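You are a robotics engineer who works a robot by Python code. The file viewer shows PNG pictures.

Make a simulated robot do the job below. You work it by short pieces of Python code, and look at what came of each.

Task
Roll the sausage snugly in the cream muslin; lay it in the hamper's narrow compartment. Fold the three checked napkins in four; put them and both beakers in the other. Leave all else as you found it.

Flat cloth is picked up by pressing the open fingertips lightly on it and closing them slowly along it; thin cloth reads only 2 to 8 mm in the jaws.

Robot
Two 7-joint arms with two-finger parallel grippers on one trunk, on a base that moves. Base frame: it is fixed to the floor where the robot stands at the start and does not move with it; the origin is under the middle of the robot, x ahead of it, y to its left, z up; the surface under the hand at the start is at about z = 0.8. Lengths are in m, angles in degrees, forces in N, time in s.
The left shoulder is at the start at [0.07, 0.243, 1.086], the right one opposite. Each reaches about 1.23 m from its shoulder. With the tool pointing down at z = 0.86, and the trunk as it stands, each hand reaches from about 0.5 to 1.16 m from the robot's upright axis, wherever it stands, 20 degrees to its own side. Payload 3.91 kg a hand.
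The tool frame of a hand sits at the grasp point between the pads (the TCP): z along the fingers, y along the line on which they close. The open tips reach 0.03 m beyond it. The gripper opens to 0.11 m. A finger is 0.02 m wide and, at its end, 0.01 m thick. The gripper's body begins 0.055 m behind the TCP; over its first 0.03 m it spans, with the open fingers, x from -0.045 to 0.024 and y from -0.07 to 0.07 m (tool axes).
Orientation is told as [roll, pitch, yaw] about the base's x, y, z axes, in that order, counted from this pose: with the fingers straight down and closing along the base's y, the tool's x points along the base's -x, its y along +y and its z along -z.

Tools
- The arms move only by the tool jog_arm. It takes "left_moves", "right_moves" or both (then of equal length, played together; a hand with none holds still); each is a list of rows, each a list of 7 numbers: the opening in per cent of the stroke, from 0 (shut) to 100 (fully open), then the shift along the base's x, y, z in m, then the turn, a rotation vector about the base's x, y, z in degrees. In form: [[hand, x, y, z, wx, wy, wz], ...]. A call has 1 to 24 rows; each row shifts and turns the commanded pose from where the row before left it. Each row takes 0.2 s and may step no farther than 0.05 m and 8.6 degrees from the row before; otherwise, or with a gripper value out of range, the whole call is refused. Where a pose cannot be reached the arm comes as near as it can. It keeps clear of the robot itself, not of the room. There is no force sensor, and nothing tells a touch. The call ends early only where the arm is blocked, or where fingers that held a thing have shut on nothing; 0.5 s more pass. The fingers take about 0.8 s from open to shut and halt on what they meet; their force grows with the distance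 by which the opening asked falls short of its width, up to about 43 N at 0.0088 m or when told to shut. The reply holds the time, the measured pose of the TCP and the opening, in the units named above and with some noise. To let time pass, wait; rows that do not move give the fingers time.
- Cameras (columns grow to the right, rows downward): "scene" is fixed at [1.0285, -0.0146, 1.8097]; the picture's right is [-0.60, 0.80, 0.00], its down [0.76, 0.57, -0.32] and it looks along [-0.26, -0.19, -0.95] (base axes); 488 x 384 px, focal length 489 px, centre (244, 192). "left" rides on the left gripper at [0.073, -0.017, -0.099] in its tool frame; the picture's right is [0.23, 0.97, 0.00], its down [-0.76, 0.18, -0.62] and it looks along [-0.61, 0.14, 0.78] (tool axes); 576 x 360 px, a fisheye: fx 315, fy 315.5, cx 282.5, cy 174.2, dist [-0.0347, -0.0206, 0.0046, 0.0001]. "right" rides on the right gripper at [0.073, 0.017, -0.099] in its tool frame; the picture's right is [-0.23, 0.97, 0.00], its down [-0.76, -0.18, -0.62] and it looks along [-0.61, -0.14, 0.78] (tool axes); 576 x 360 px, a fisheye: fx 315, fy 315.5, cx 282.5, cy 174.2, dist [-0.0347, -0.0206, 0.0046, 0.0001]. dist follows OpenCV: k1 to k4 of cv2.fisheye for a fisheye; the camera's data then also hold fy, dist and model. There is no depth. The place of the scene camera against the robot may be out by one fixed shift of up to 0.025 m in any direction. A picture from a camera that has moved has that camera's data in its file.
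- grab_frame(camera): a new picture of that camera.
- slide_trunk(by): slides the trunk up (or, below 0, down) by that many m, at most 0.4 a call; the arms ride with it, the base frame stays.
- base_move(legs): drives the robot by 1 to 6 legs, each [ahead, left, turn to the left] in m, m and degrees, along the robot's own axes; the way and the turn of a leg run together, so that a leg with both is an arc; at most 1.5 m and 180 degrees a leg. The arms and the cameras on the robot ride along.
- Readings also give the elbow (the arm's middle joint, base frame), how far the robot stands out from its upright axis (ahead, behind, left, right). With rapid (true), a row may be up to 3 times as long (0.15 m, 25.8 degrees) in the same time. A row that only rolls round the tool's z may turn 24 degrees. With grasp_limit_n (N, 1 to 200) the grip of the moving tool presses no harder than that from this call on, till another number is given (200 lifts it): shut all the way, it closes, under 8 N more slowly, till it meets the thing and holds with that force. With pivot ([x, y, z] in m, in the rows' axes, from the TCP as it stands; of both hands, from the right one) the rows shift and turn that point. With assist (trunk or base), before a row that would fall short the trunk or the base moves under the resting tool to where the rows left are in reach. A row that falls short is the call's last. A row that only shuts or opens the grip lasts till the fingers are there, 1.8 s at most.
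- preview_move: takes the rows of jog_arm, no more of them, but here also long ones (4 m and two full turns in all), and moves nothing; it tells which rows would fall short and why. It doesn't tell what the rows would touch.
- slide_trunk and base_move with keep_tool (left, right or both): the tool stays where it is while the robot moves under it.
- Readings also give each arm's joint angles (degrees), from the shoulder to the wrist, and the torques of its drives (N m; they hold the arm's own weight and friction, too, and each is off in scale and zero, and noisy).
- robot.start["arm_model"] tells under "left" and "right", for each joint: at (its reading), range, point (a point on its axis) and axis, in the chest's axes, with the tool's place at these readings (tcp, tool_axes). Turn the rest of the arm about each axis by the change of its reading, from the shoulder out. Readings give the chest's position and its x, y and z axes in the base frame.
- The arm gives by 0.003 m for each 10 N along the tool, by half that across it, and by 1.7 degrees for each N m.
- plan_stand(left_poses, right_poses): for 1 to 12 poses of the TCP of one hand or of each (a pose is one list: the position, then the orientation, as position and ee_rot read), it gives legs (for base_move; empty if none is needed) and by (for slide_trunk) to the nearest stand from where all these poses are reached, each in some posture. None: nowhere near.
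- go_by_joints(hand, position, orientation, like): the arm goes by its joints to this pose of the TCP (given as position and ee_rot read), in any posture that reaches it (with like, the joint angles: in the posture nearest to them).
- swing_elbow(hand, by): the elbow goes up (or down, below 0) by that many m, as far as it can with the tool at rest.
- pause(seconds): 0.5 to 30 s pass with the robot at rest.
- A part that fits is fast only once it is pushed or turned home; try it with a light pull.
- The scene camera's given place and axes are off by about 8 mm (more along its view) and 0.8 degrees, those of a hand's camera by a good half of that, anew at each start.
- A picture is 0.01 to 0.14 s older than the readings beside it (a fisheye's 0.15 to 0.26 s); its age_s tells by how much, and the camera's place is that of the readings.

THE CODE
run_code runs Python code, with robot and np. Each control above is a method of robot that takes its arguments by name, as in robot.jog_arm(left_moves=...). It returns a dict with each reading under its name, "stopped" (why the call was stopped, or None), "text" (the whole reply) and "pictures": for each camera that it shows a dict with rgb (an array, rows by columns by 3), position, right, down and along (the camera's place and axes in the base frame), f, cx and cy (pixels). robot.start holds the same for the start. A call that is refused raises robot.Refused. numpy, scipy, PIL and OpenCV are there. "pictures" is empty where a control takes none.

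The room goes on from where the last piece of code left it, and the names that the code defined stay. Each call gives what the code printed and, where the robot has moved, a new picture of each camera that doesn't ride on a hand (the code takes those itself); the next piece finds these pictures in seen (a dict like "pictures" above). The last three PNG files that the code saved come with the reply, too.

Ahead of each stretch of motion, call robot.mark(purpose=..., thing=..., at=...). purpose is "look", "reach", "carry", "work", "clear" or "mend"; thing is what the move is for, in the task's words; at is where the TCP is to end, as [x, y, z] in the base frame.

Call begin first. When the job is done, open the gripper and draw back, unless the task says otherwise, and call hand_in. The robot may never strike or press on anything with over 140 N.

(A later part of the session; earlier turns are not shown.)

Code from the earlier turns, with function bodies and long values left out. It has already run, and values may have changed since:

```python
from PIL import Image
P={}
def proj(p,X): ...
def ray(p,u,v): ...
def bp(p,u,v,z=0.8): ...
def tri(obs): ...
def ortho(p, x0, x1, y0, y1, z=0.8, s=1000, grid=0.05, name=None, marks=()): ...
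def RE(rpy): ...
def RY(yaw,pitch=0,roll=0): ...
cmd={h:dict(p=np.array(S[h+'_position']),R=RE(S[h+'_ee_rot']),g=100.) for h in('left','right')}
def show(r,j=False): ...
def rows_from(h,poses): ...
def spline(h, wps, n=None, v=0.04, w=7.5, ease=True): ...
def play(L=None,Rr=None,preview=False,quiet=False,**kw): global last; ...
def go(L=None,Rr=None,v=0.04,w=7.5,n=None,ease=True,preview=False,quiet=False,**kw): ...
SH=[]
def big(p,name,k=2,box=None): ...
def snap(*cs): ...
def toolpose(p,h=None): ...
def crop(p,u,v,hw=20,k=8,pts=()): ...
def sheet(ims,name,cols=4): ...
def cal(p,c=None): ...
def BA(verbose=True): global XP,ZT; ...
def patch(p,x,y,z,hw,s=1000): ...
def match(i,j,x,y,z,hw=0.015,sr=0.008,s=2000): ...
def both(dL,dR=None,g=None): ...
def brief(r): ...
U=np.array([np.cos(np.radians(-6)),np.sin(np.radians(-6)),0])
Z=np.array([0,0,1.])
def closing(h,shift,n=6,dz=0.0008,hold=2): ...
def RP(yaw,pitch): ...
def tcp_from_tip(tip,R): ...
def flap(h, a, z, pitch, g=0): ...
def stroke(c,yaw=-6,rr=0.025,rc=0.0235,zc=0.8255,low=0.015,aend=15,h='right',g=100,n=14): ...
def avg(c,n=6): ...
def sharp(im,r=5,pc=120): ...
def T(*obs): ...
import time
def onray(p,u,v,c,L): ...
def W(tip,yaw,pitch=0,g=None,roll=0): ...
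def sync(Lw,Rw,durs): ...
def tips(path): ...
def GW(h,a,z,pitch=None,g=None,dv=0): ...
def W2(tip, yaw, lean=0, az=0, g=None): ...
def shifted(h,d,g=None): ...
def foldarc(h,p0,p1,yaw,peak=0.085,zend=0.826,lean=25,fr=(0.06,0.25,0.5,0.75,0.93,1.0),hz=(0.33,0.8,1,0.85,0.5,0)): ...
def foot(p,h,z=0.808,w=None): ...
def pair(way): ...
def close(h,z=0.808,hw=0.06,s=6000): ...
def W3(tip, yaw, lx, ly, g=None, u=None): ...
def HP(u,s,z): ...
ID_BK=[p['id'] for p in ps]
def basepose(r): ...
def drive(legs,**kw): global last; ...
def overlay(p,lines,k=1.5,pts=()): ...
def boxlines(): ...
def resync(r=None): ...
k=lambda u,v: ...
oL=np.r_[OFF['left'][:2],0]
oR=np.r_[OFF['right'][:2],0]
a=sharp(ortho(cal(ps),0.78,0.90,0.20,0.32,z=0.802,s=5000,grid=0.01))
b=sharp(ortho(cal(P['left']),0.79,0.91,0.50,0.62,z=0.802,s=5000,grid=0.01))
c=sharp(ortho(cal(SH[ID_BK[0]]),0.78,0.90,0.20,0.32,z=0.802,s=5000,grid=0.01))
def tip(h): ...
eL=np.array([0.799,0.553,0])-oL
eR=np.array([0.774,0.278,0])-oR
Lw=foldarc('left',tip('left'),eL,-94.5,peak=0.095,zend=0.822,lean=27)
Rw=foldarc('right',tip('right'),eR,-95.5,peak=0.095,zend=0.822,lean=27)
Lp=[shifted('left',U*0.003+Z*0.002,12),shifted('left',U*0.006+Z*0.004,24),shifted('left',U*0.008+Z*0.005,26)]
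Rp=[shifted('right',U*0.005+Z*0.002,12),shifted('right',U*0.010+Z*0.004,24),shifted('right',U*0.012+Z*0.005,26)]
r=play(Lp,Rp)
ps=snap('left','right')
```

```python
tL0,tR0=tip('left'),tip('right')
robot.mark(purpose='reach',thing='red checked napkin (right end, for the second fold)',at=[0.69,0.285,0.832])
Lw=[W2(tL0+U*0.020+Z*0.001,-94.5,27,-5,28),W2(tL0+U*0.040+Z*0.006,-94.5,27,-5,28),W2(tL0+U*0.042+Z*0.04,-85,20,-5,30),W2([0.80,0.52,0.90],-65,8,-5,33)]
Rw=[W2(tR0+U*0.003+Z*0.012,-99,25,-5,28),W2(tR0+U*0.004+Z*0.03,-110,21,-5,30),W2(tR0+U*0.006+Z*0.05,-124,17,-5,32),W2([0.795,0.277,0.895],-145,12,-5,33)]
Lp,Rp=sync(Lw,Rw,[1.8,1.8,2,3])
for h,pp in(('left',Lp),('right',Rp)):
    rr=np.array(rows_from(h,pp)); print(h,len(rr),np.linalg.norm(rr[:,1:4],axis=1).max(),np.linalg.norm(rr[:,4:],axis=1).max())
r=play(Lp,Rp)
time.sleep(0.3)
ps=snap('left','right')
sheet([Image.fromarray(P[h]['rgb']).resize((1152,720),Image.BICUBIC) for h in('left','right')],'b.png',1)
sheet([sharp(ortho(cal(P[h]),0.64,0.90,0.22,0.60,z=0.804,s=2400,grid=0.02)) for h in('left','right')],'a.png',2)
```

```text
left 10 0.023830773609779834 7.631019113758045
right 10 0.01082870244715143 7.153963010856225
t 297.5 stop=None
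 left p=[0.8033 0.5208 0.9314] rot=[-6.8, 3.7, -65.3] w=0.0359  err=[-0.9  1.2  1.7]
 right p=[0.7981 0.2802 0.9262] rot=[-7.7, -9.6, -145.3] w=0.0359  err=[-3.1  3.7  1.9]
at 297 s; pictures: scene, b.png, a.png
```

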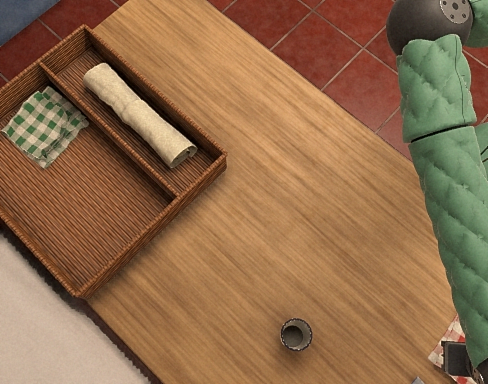

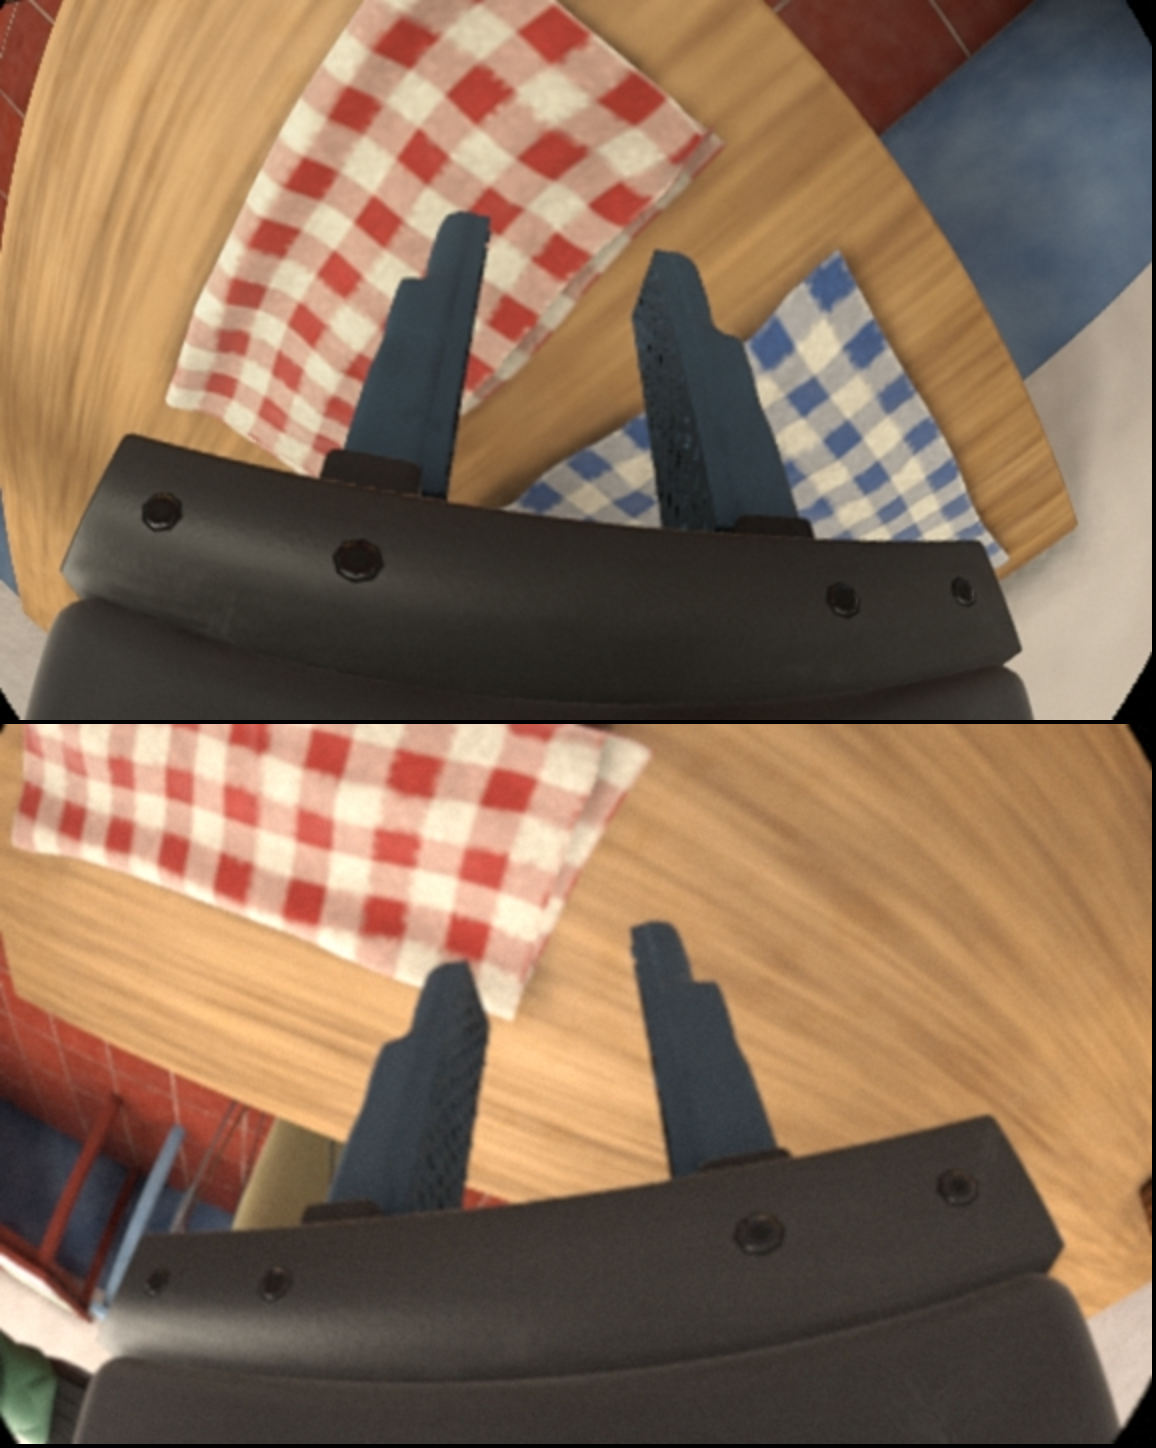

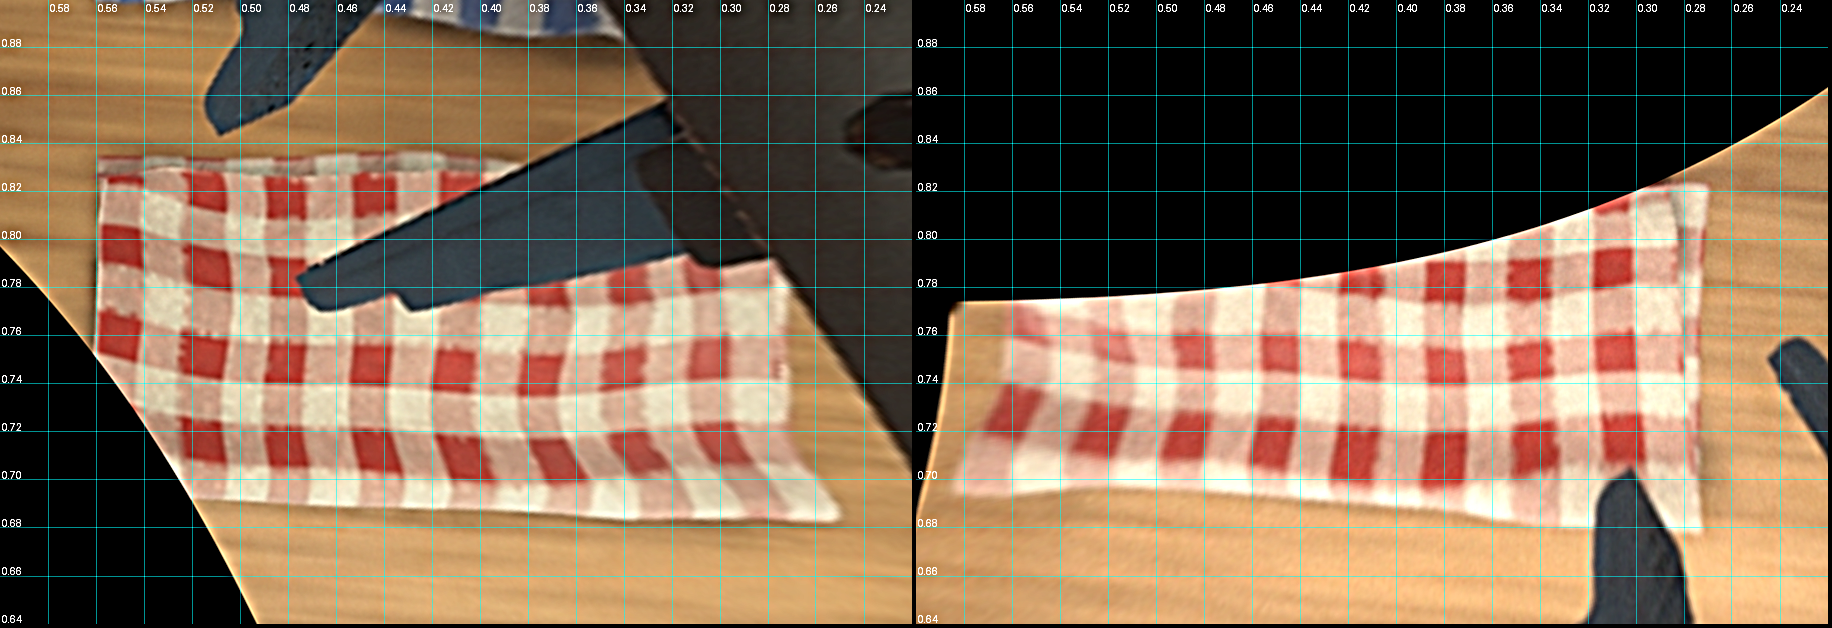

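```python
U3=np.array([np.cos(np.radians(-3)),np.sin(np.radians(-3)),0]); V3=np.array([-U3[1],U3[0],0])
oL=np.array([-0.001,0.001,0]); oR=np.array([-0.003,0.0035,0])
gL=np.array([0.704,0.290,0])-oL; gR=np.array([0.807,0.2875,0])-oR
Lw=[W3([0.745,0.44,0.895],-38,-3,0,34,u=U3),W3([0.708,0.335,0.875],-10,-9,0,34,u=U3),W3(gL+Z*0.842,-3,-9,0,34,u=U3)]
Rw=[W3([0.805,0.28,0.885],-168,11,0,38,u=U3),W3(gR+Z*0.865,-183,9,0,40,u=U3),W3(gR+Z*0.842,-183,9,0,40,u=U3)]
Lp,Rp=sync(Lw,Rw,[3.7,3.7,2.3])
for h,pp in(('left',Lp),('right',Rp)):
    rr=np.array(rows_from(h,pp)); print(h,len(rr),np.linalg.norm(rr[:,1:4],axis=1).max(),np.linalg.norm(rr[:,4:],axis=1).max())
r=play(Lp,Rp,preview=True)
if r['text'].startswith('every'):
    r=play(Lp,Rp); show(r,True); time.sleep(0.3)
    sheet([close('left',0.804),close('right',0.804)],'c.png',2)
    sheet([Image.fromarray(P[h]['rgb']).resize((864,540),Image.BICUBIC) for h in('left','right')],'b.png',1)
```

```text
left 11 0.03313033930266254 7.830569916116701
right 11 0.008902936727207433 6.201777971668555
every row is in reach
t 300.7 stop=None
 left p=[0.6999 0.2907 0.8734] rot=[0.2, -9.3, -3.2] w=0.0359  err=[-0.4  1.5  1.8]
 right p=[0.8116 0.2869 0.8736] rot=[-0.2, -9.3, 176.6] w=0.0428  err=[-3.1  3.1  2. ]
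t 300.7 stop=None
 left p=[0.6999 0.2907 0.8734] rot=[0.2, -9.3, -3.2] w=0.0359  err=[-0.4  1.5  1.8]
   q=[95.3, 19.2, -97.9, 103.1, 83.6, -81.6, 82.2] tq=[51.82, -1.97, 34.29, -3.71, -0.44, 0.27, 0.69] el=[0.569, 0.782, 1.129]
 right p=[0.8116 0.2869 0.8736] rot=[-0.2, -9.3, 176.6] w=0.0428  err=[-3.1  3.1  2. ]
   q=[108.6, 27.8, -119.6, 88.2, -64.5, 75.6, 53.6] tq=[48.56, -2.74, 17.6, -5.18, 0.22, 0.35, -0.21] el=[0.512, -0.069, 1.226]
at 301 s; pictures: scene, c.png, b.png
```

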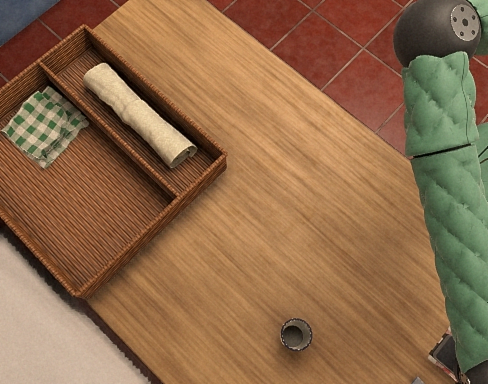

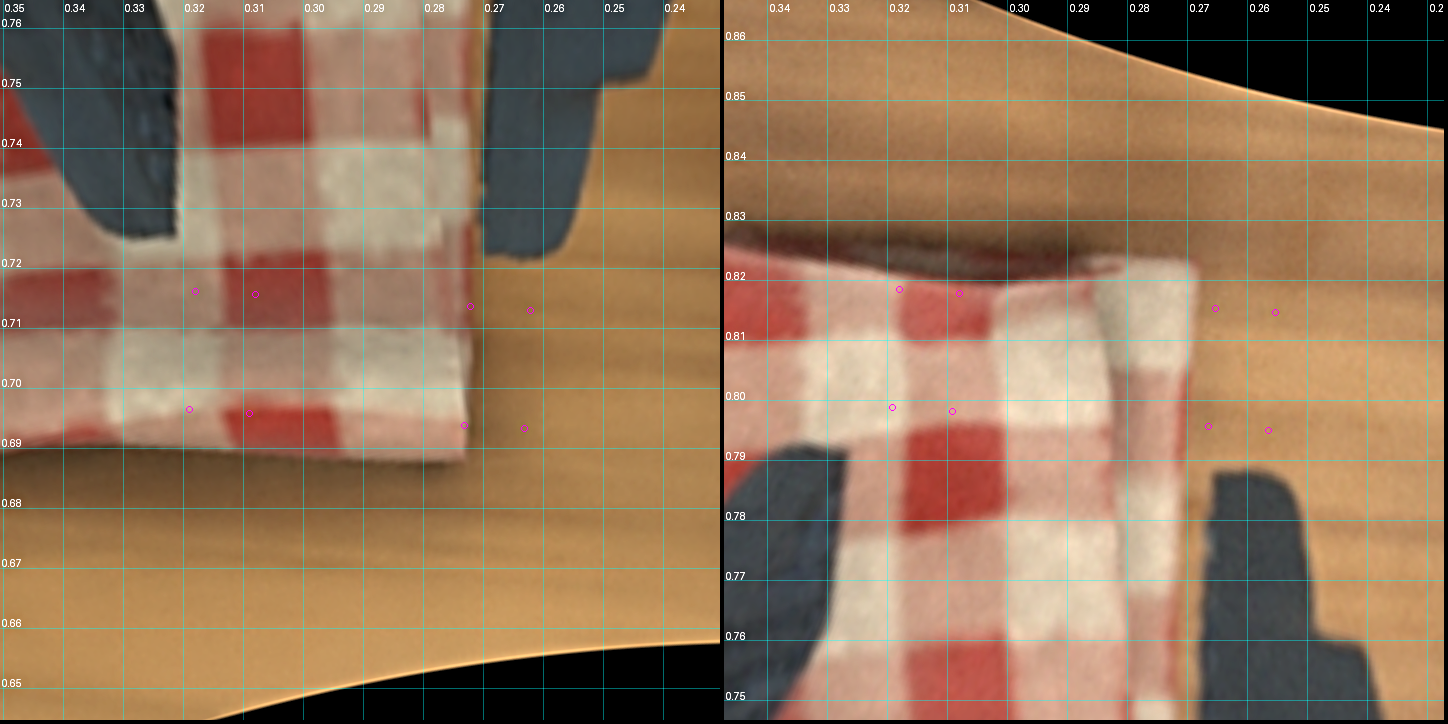

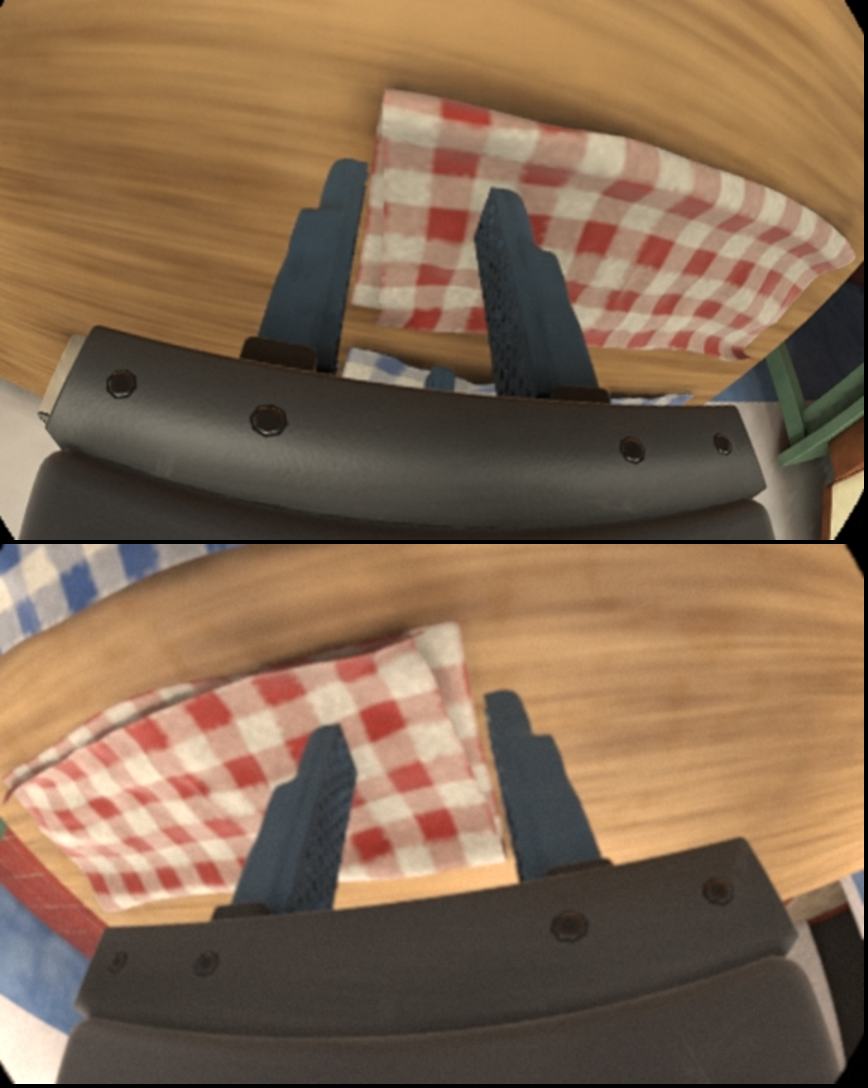

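```python
gL=gL+np.array([-0.003,-0.0055,0]); gR=gR+np.array([0.002,-0.0005,0])
Lp,Rp=sync([W3(gL+Z*0.82,-3,-9,0,34,u=U3),W3(gL+Z*0.7995,-3,-9,0,34,u=U3)],[W3(gR+Z*0.82,-183,9,0,40,u=U3),W3(gR+Z*0.7995,-183,9,0,40,u=U3)],[1.5,2])
r=play(Lp,Rp); brief(r); time.sleep(0.3)
sheet([close('left',0.803),close('right',0.803)],'c.png',2)
```

```text
t 302.2 stop=None
 left p=[0.6962 0.2855 0.8324] rot=[0.4, -9.4, -3.2] w=0.0359  err=[-1.1  1.8  3.3]
 right p=[0.8134 0.2865 0.832 ] rot=[-0.2, -9.2, 176.6] w=0.0428  err=[-3.3  3.2  2.9]
l z=0.8324 e=[-1.1  1.8  3.3] tq=[49.0, -2.48, 30.85, -3.52] w=0.0359 | r z=0.8320 e=[-3.3  3.2  2.9] tq=[47.55, -3.43, 16.84, -5.68] w=0.0428
at 302 s; pictures: scene, c.png
```

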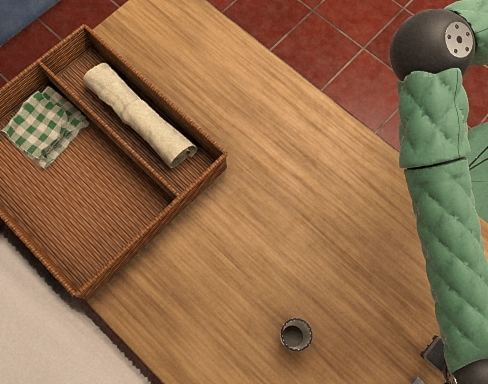

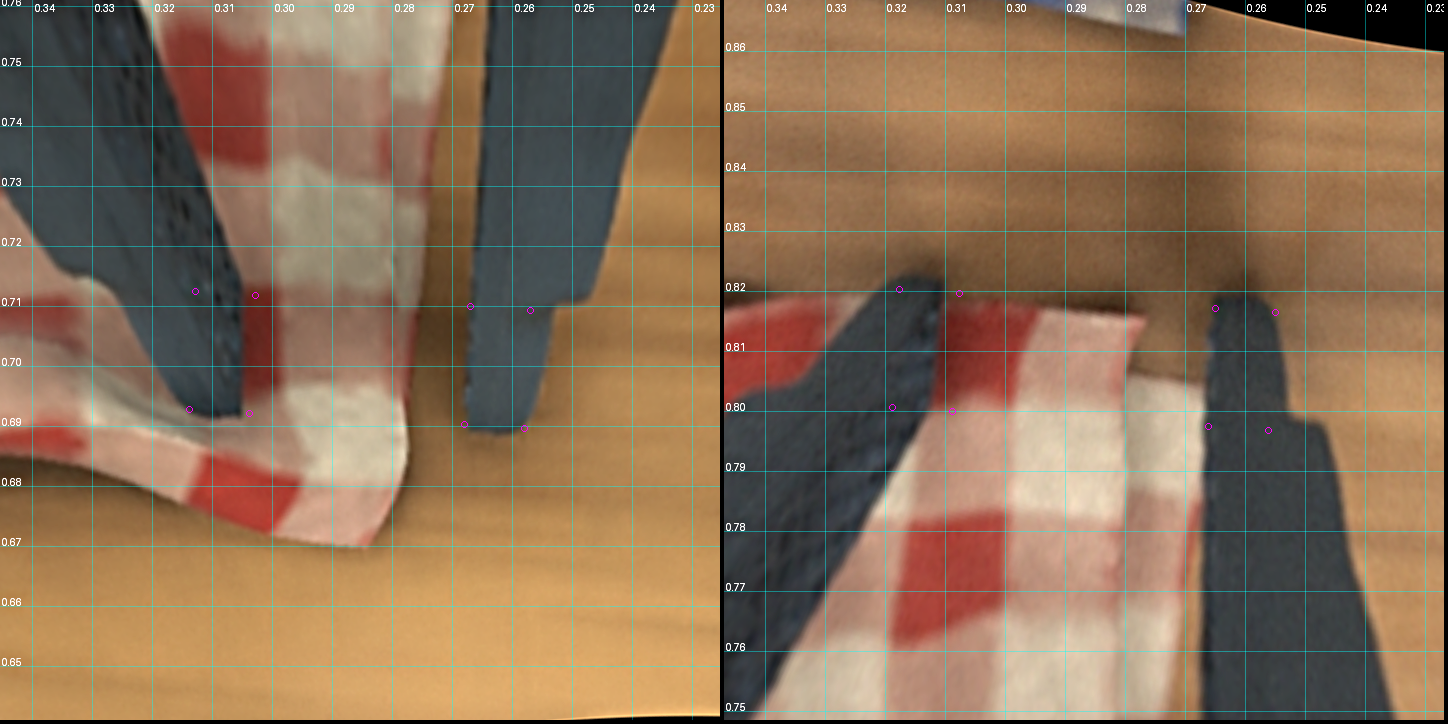

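```python
gR2=gR+np.array([-0.012,-0.003,0])
Rp=[W3(gR+Z*0.808,-183,9,0,40,u=U3),W3((gR+gR2)/2+Z*0.811,-183,9.5,0,40,u=U3),W3(gR2+Z*0.808,-183,10,0,40,u=U3),W3(gR2+Z*0.7993,-183,10,0,40,u=U3)]
r=play(None,Rp); brief(r); time.sleep(0.3)
sheet([close('left',0.803),close('right',0.803)],'c.png',2)
```

```text
t 303.6 stop=None
 left p=[0.6964 0.2856 0.8323] rot=[0.4, -9.2, -3.2] w=0.0357  err=[-0.9  1.9  3.2]
 right p=[0.8025 0.2841 0.8327] rot=[-0.2, -10.4, 176.2] w=0.0427  err=[-2.7  3.9  3.9]
l z=0.8323 e=[-0.9  1.9  3.2] tq=[47.18, -2.18, 28.58, -3.52] w=0.0357 | r z=0.8327 e=[-2.7  3.9  3.9] tq=[45.14, -3.29, 15.57, -4.96] w=0.0427
at 304 s; pictures: scene, c.png
```

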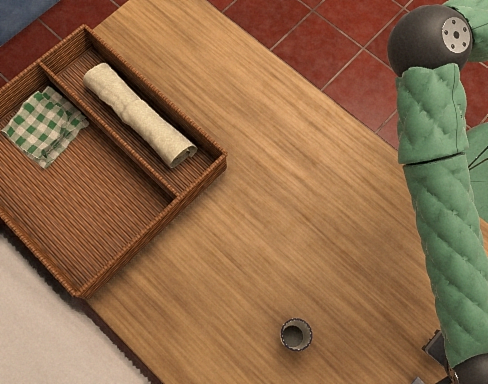

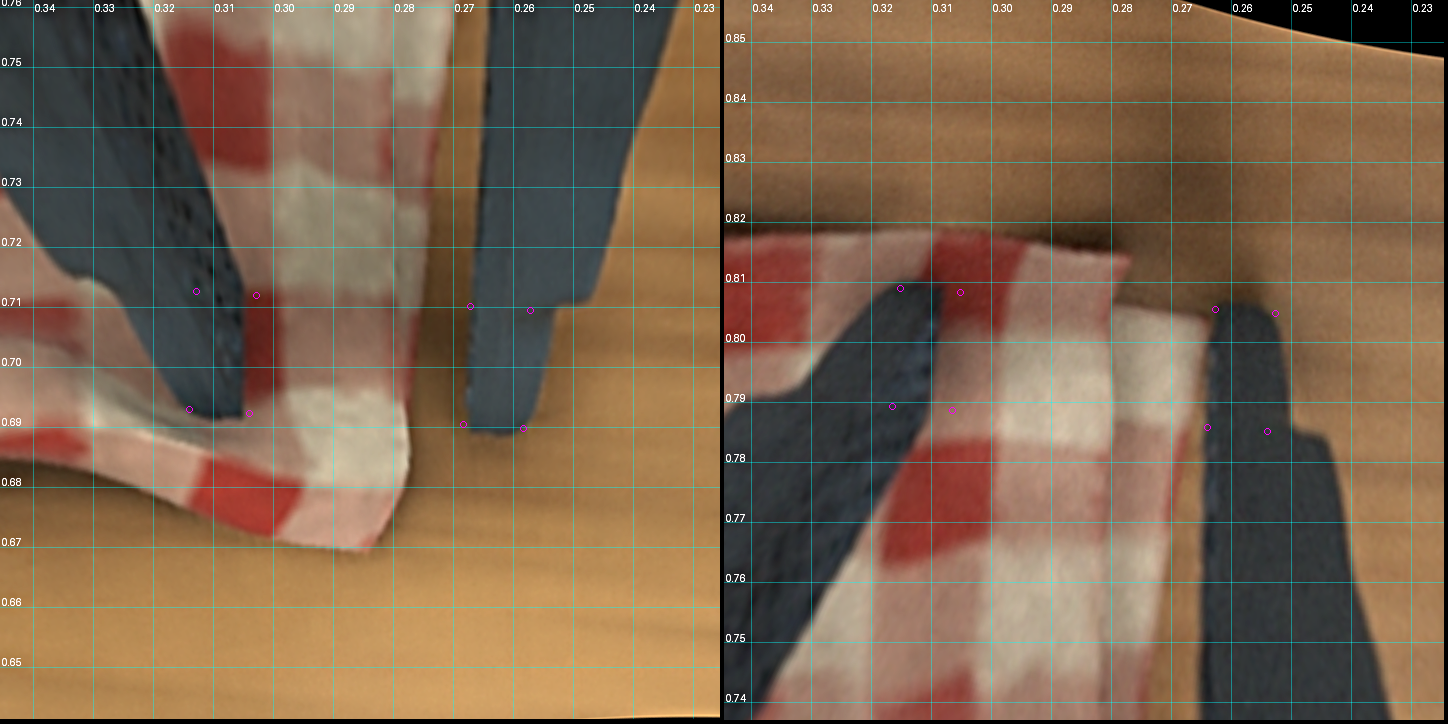

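```python
Lp=closing('left',V3*0.017,n=6,dz=0.0003); Rp=closing('right',V3*0.0205,n=6,dz=0.0006)
r=play(Lp,Rp); brief(r); time.sleep(0.3)
sheet([close('left',0.803),close('right',0.803)],'c.png',2)
sheet([Image.fromarray(P[h]['rgb']).resize((864,540),Image.BICUBIC) for h in('left','right')],'b.png',1)
print(tip('left'),tip('right'))
```

```text
t 305.2 stop=None
 left p=[0.6976 0.3014 0.8325] rot=[0.3, -9.0, -3.3] w=0.0017  err=[-0.6  0.7  3.1]
 right p=[0.8033 0.3035 0.8327] rot=[-0.1, -10.4, 176.4] w=0.0019  err=[-3.   2.8  3.3]
l z=0.8325 e=[-0.6  0.7  3.1] tq=[48.17, -2.79, 29.28, -3.18] w=0.0017 | r z=0.8327 e=[-3.   2.8  3.3] tq=[44.7, -2.78, 15.64, -4.87] w=0.0019
[0.7029 0.3005 0.7998] [0.8011 0.301  0.7999]
at 305 s; pictures: scene, c.png, b.png
```

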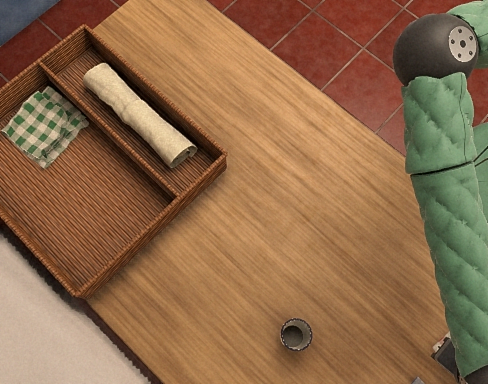

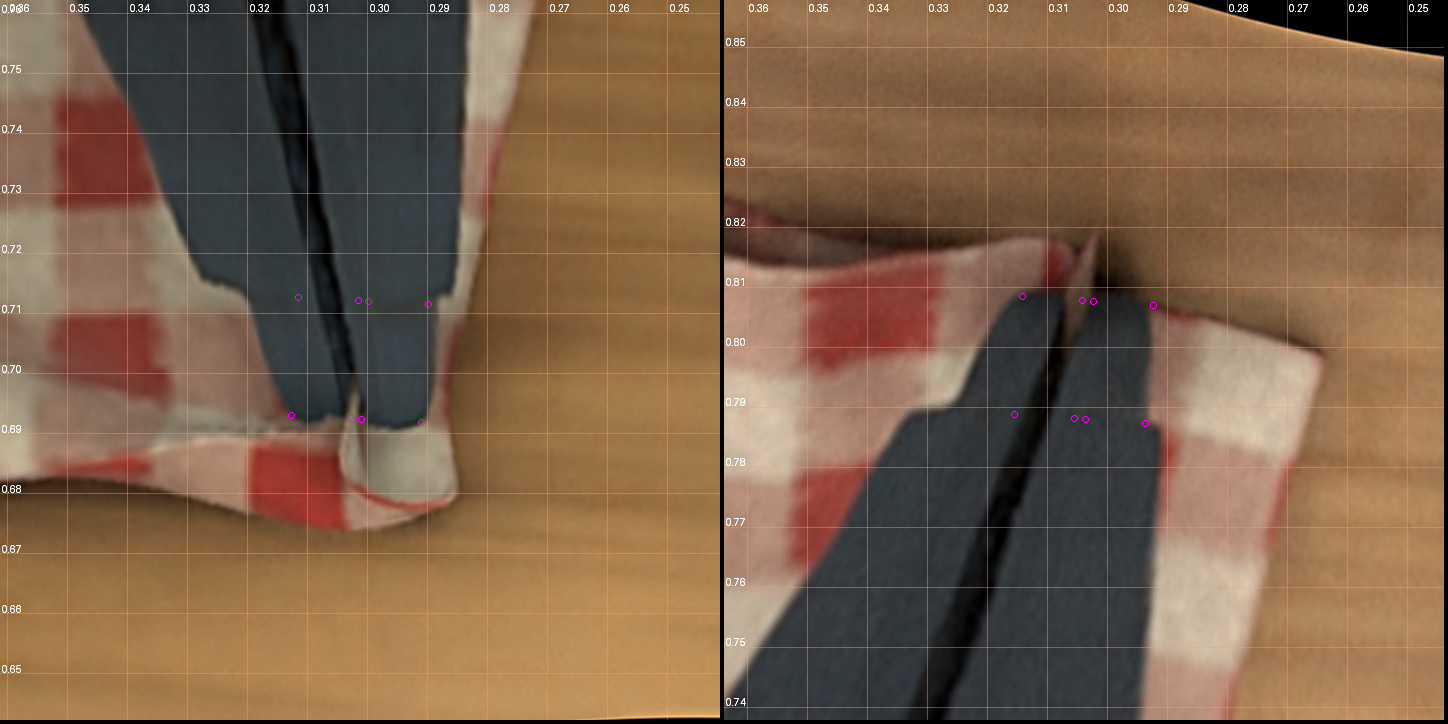

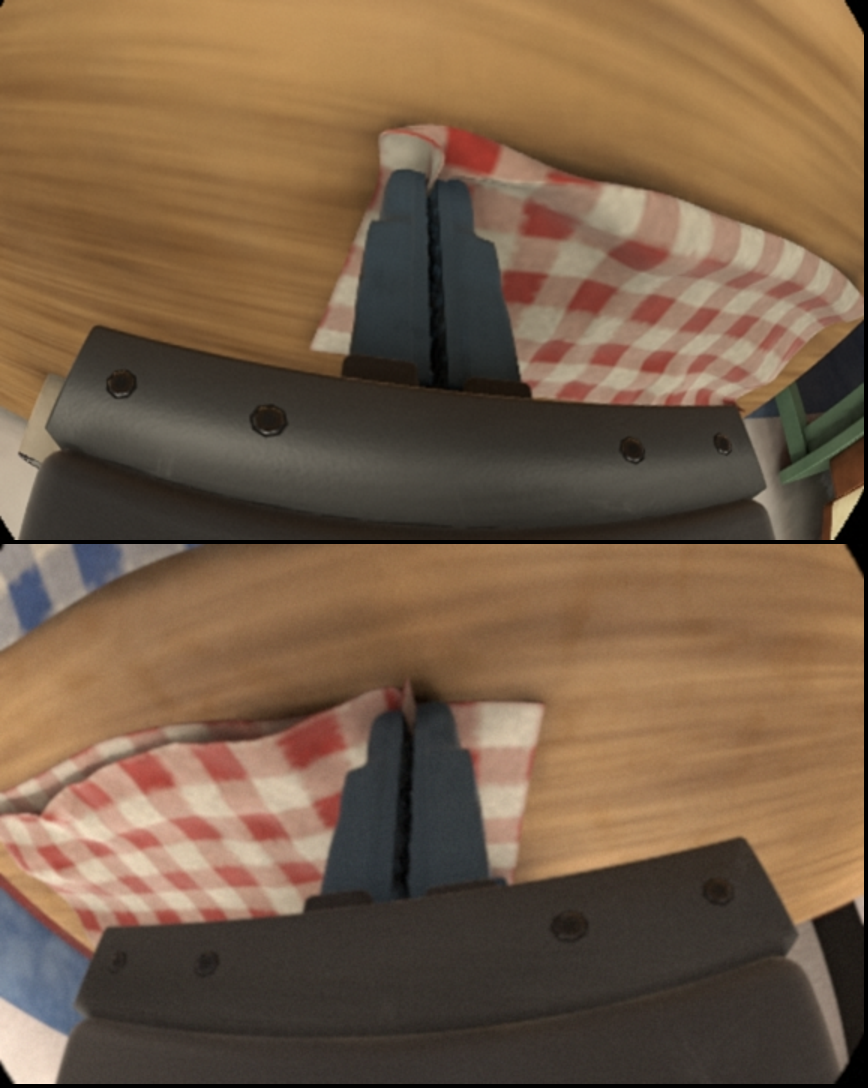

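```python
robot.mark(purpose='mend',thing='red checked napkin (lower layer missed by the pinch)',at=[0.795,0.283,0.829])
gL3=gL+np.array([0,0.0,0]); gR3=gR2+np.array([-0.001,-0.001,0])
Lw=[W3(gL3+V3*0.006+Z*0.806,-3,-10,-1,24,u=U3),W3(gL3+Z*0.812,-3,-11,-3,35,u=U3)]
Rw=[W3(gR3+V3*0.007+Z*0.806,-183,6,-1,28,u=U3),W3(gR3+Z*0.812,-183,1,-3,42,u=U3)]
Lp,Rp=sync(Lw,Rw,[2.5,2])
r=play(Lp,Rp,preview=True)
if r['text'].startswith('every'):
    r=play(Lp,Rp); brief(r); time.sleep(0.6)
    sheet([close('left',0.803),close('right',0.803)],'c.png',2)
    sheet([Image.fromarray(P[h]['rgb']).resize((864,540),Image.BICUBIC) for h in('left','right')],'b.png',1)
```

```text
every row is in reach
t 307.3 stop=None
 left p=[0.6947 0.2836 0.8436] rot=[3.2, -11.1, -3.9] w=0.0386  err=[-1.5  1.3  2.2]
 right p=[0.7971 0.2816 0.8442] rot=[-2.9, -1.5, 176.5] w=0.0459  err=[-2.3  3.7  2.2]
l z=0.8436 e=[-1.5  1.3  2.2] tq=[51.34, -2.33, 33.78, -3.46] w=0.0386 | r z=0.8442 e=[-2.3  3.7  2.2] tq=[46.7, -3.49, 17.55, -5.1] w=0.0459
at 307 s; pictures: scene, c.png, b.png
```

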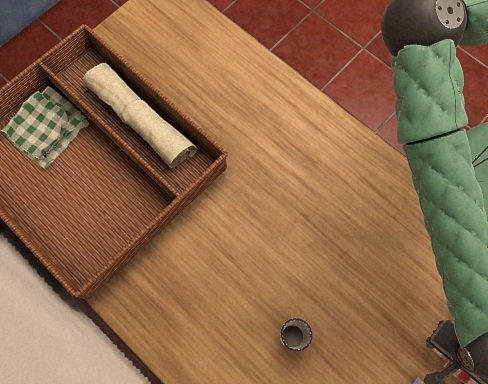

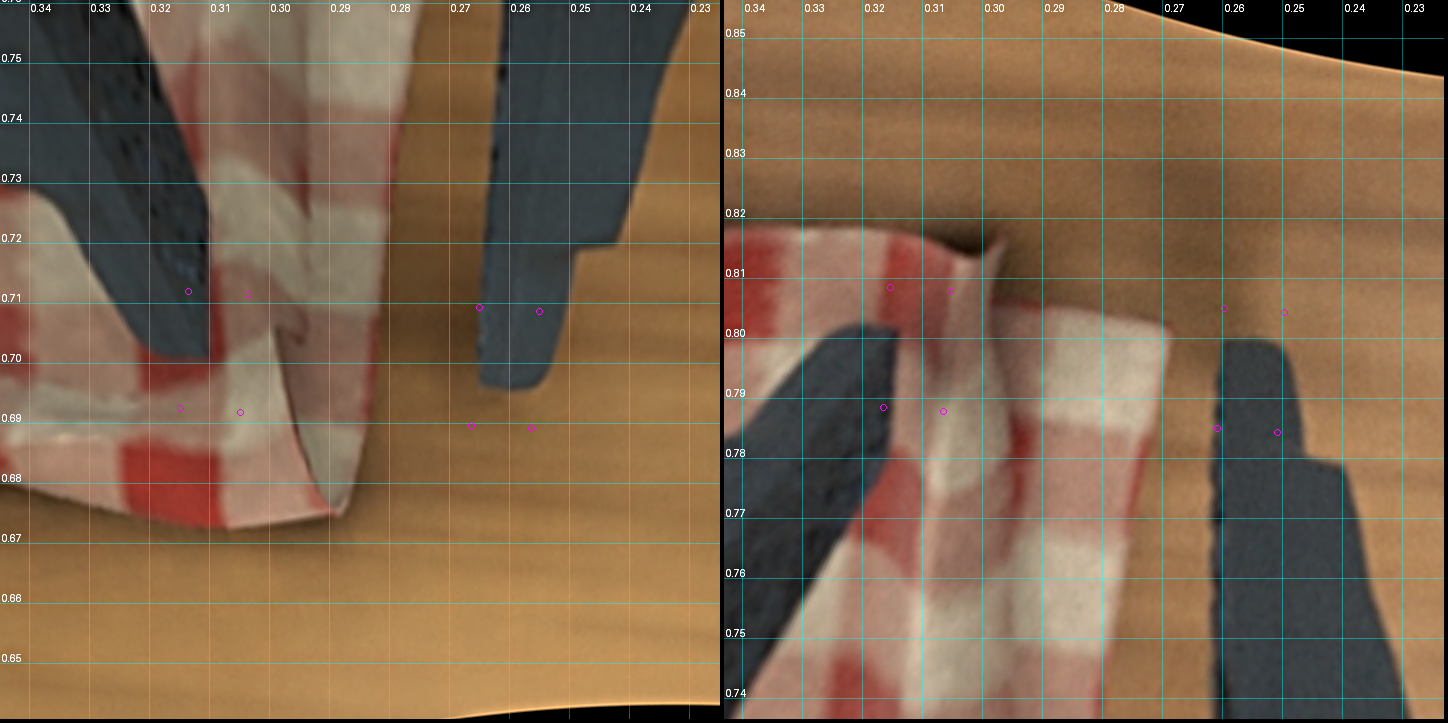

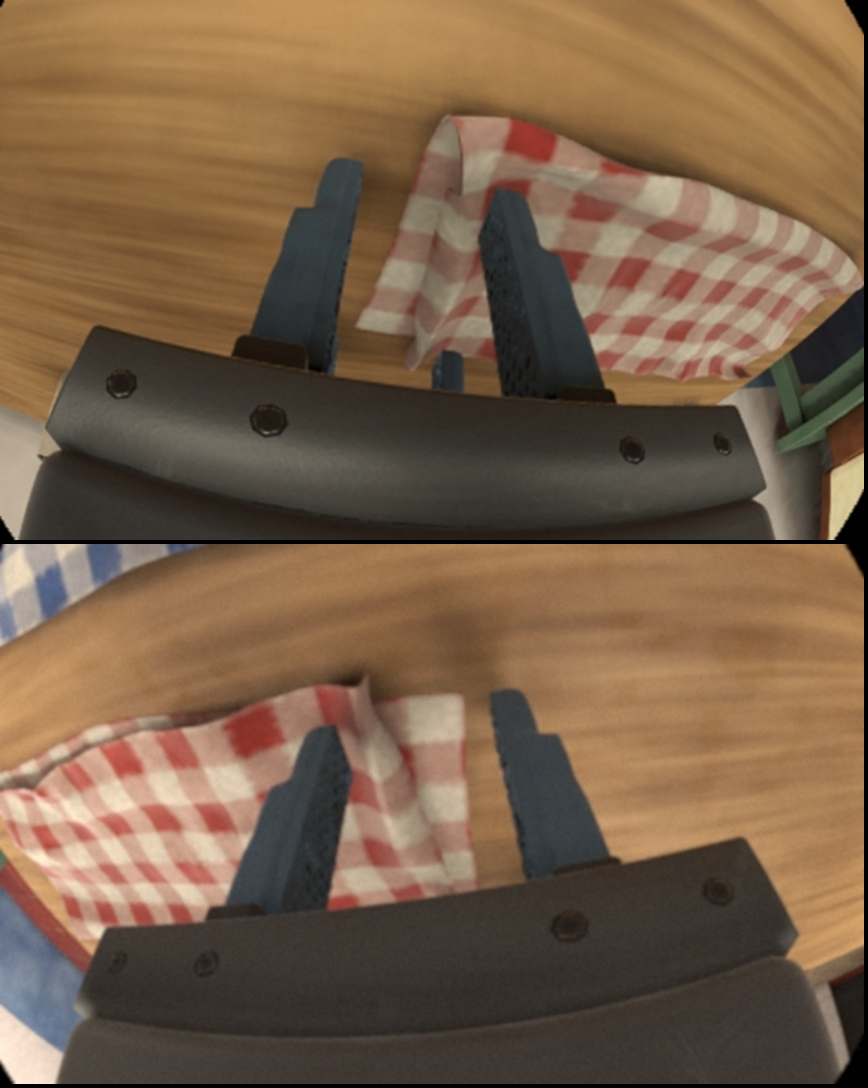

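```python
gL4=gL3+np.array([0,0.006,0]); gR4=gR3+np.array([-0.002,0.004,0])
Lp=[W3(gL4+Z*0.804,-4,-11,-3,35,u=U3),W3(gL4+Z*0.7995,-4,-11,-3,35,u=U3),W3(gL4+Z*0.7995,-4,-11,-3,35,u=U3)]
Rp=[W3(gR4+Z*0.803,-184,0.5,-3,42,u=U3),W3(gR4+Z*0.798,-184,0.5,-3,42,u=U3),W3(gR4+Z*0.798,-184,0.5,-3,42,u=U3)]
r=play(Lp,Rp); brief(r); time.sleep(0.3)
c1=[close('left',0.803),close('right',0.803)]
def pinch(g,z,yaw,lx,g0,t0=-3,t1=-6,n=7,u=None,sh=None,dz=-0.0003):
    u=U3 if u is None else u; v=np.array([-u[1],u[0],0]); sh=(g0*0.0011-0.003)/2 if sh is None else sh
    o=[W3(g+v*sh*k/n+Z*(z+dz*k/n),yaw,lx,t0+(t1-t0)*k/n,g0*(1-k/n),u=u) for k in range(1,n+1)]
    return o+[o[-1]]*2
sheet(c1,'c.png',2)
```

```text
t 308.1 stop=None
 left p=[0.6951 0.2901 0.8327] rot=[3.4, -11.3, -4.7] w=0.0384  err=[-1.1  1.8  3.8]
 right p=[0.7943 0.2855 0.8316] rot=[-2.9, -0.8, 175.5] w=0.0457  err=[-2.9  3.6  3.6]
l z=0.8327 e=[-1.1  1.8  3.8] tq=[48.21, -4.92, 31.0, -3.19] w=0.0384 | r z=0.8316 e=[-2.9  3.6  3.6] tq=[42.77, -2.96, 14.83, -4.26] w=0.0457
at 308 s; pictures: scene, c.png
```

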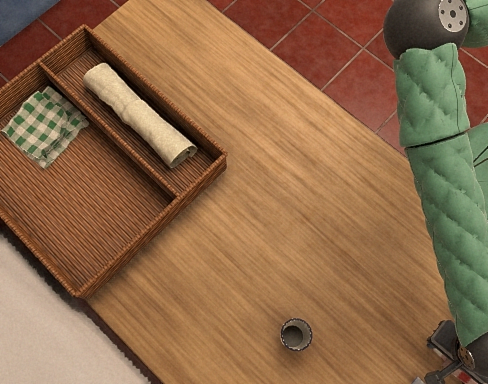

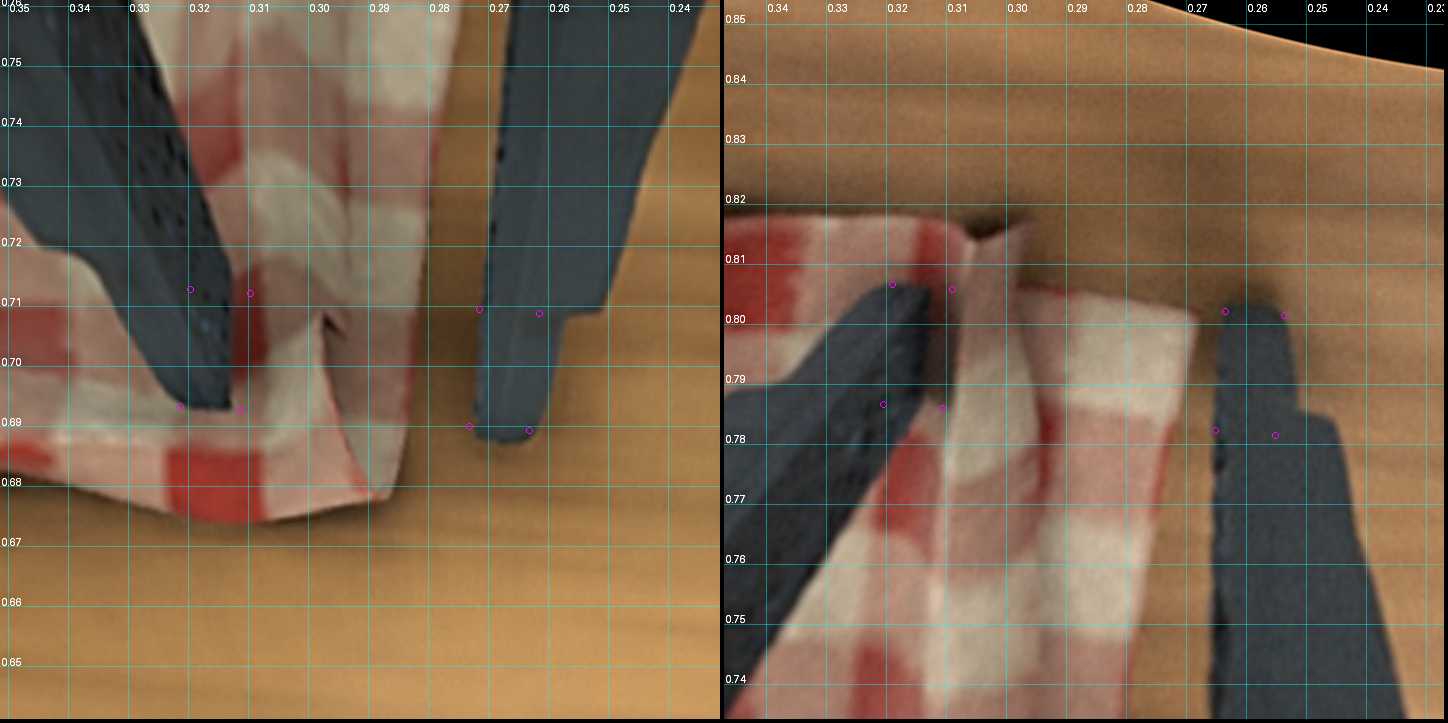

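```python
PL=pinch(gL4,0.7995,-4,-11,35); PR=pinch(gR4,0.798,-184,0.5,42)
r=play(PL[:4],PR[:4]); brief(r); time.sleep(0.4)
sheet([close('left',0.803),close('right',0.803)],'c.png',2)
```

```text
t 309.4 stop=None
 left p=[0.695  0.2977 0.8324] rot=[4.8, -11.2, -4.9] w=0.0167  err=[-1.7  0.2  3.7]
 right p=[0.7947 0.2958 0.8314] rot=[-4.3, -0.7, 175.2] w=0.0206  err=[-3.1  2.4  3.7]
l z=0.8324 e=[-1.7  0.2  3.7] tq=[48.38, -0.36, 26.77, -1.78] w=0.0167 | r z=0.8314 e=[-3.1  2.4  3.7] tq=[42.9, -6.59, 17.18, -3.4] w=0.0206
at 309 s; pictures: scene, c.png
```

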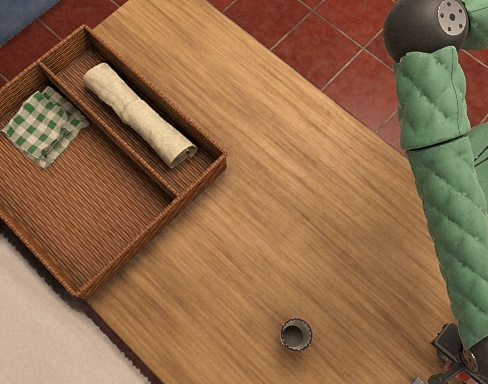

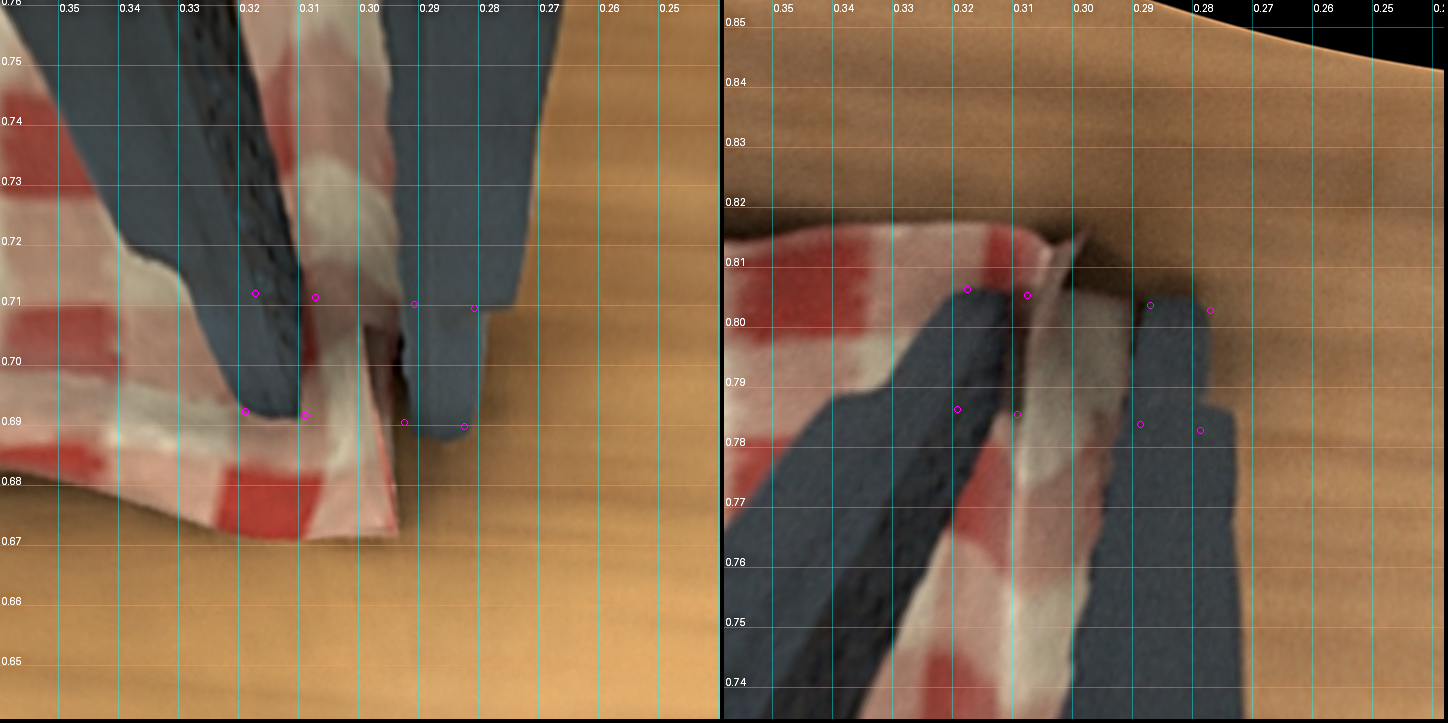

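```python
pl=avg('left',4); pr=avg('right',4)
sheet([sharp(Image.fromarray(p['rgb']).crop(b).resize((1400,760),Image.BICUBIC),4,80) for p,b in((pl,(226,50,576,240)),(pr,(0,70,350,260)))],'b.png',1)
```

```text
at 309 s; pictures: b.png
```

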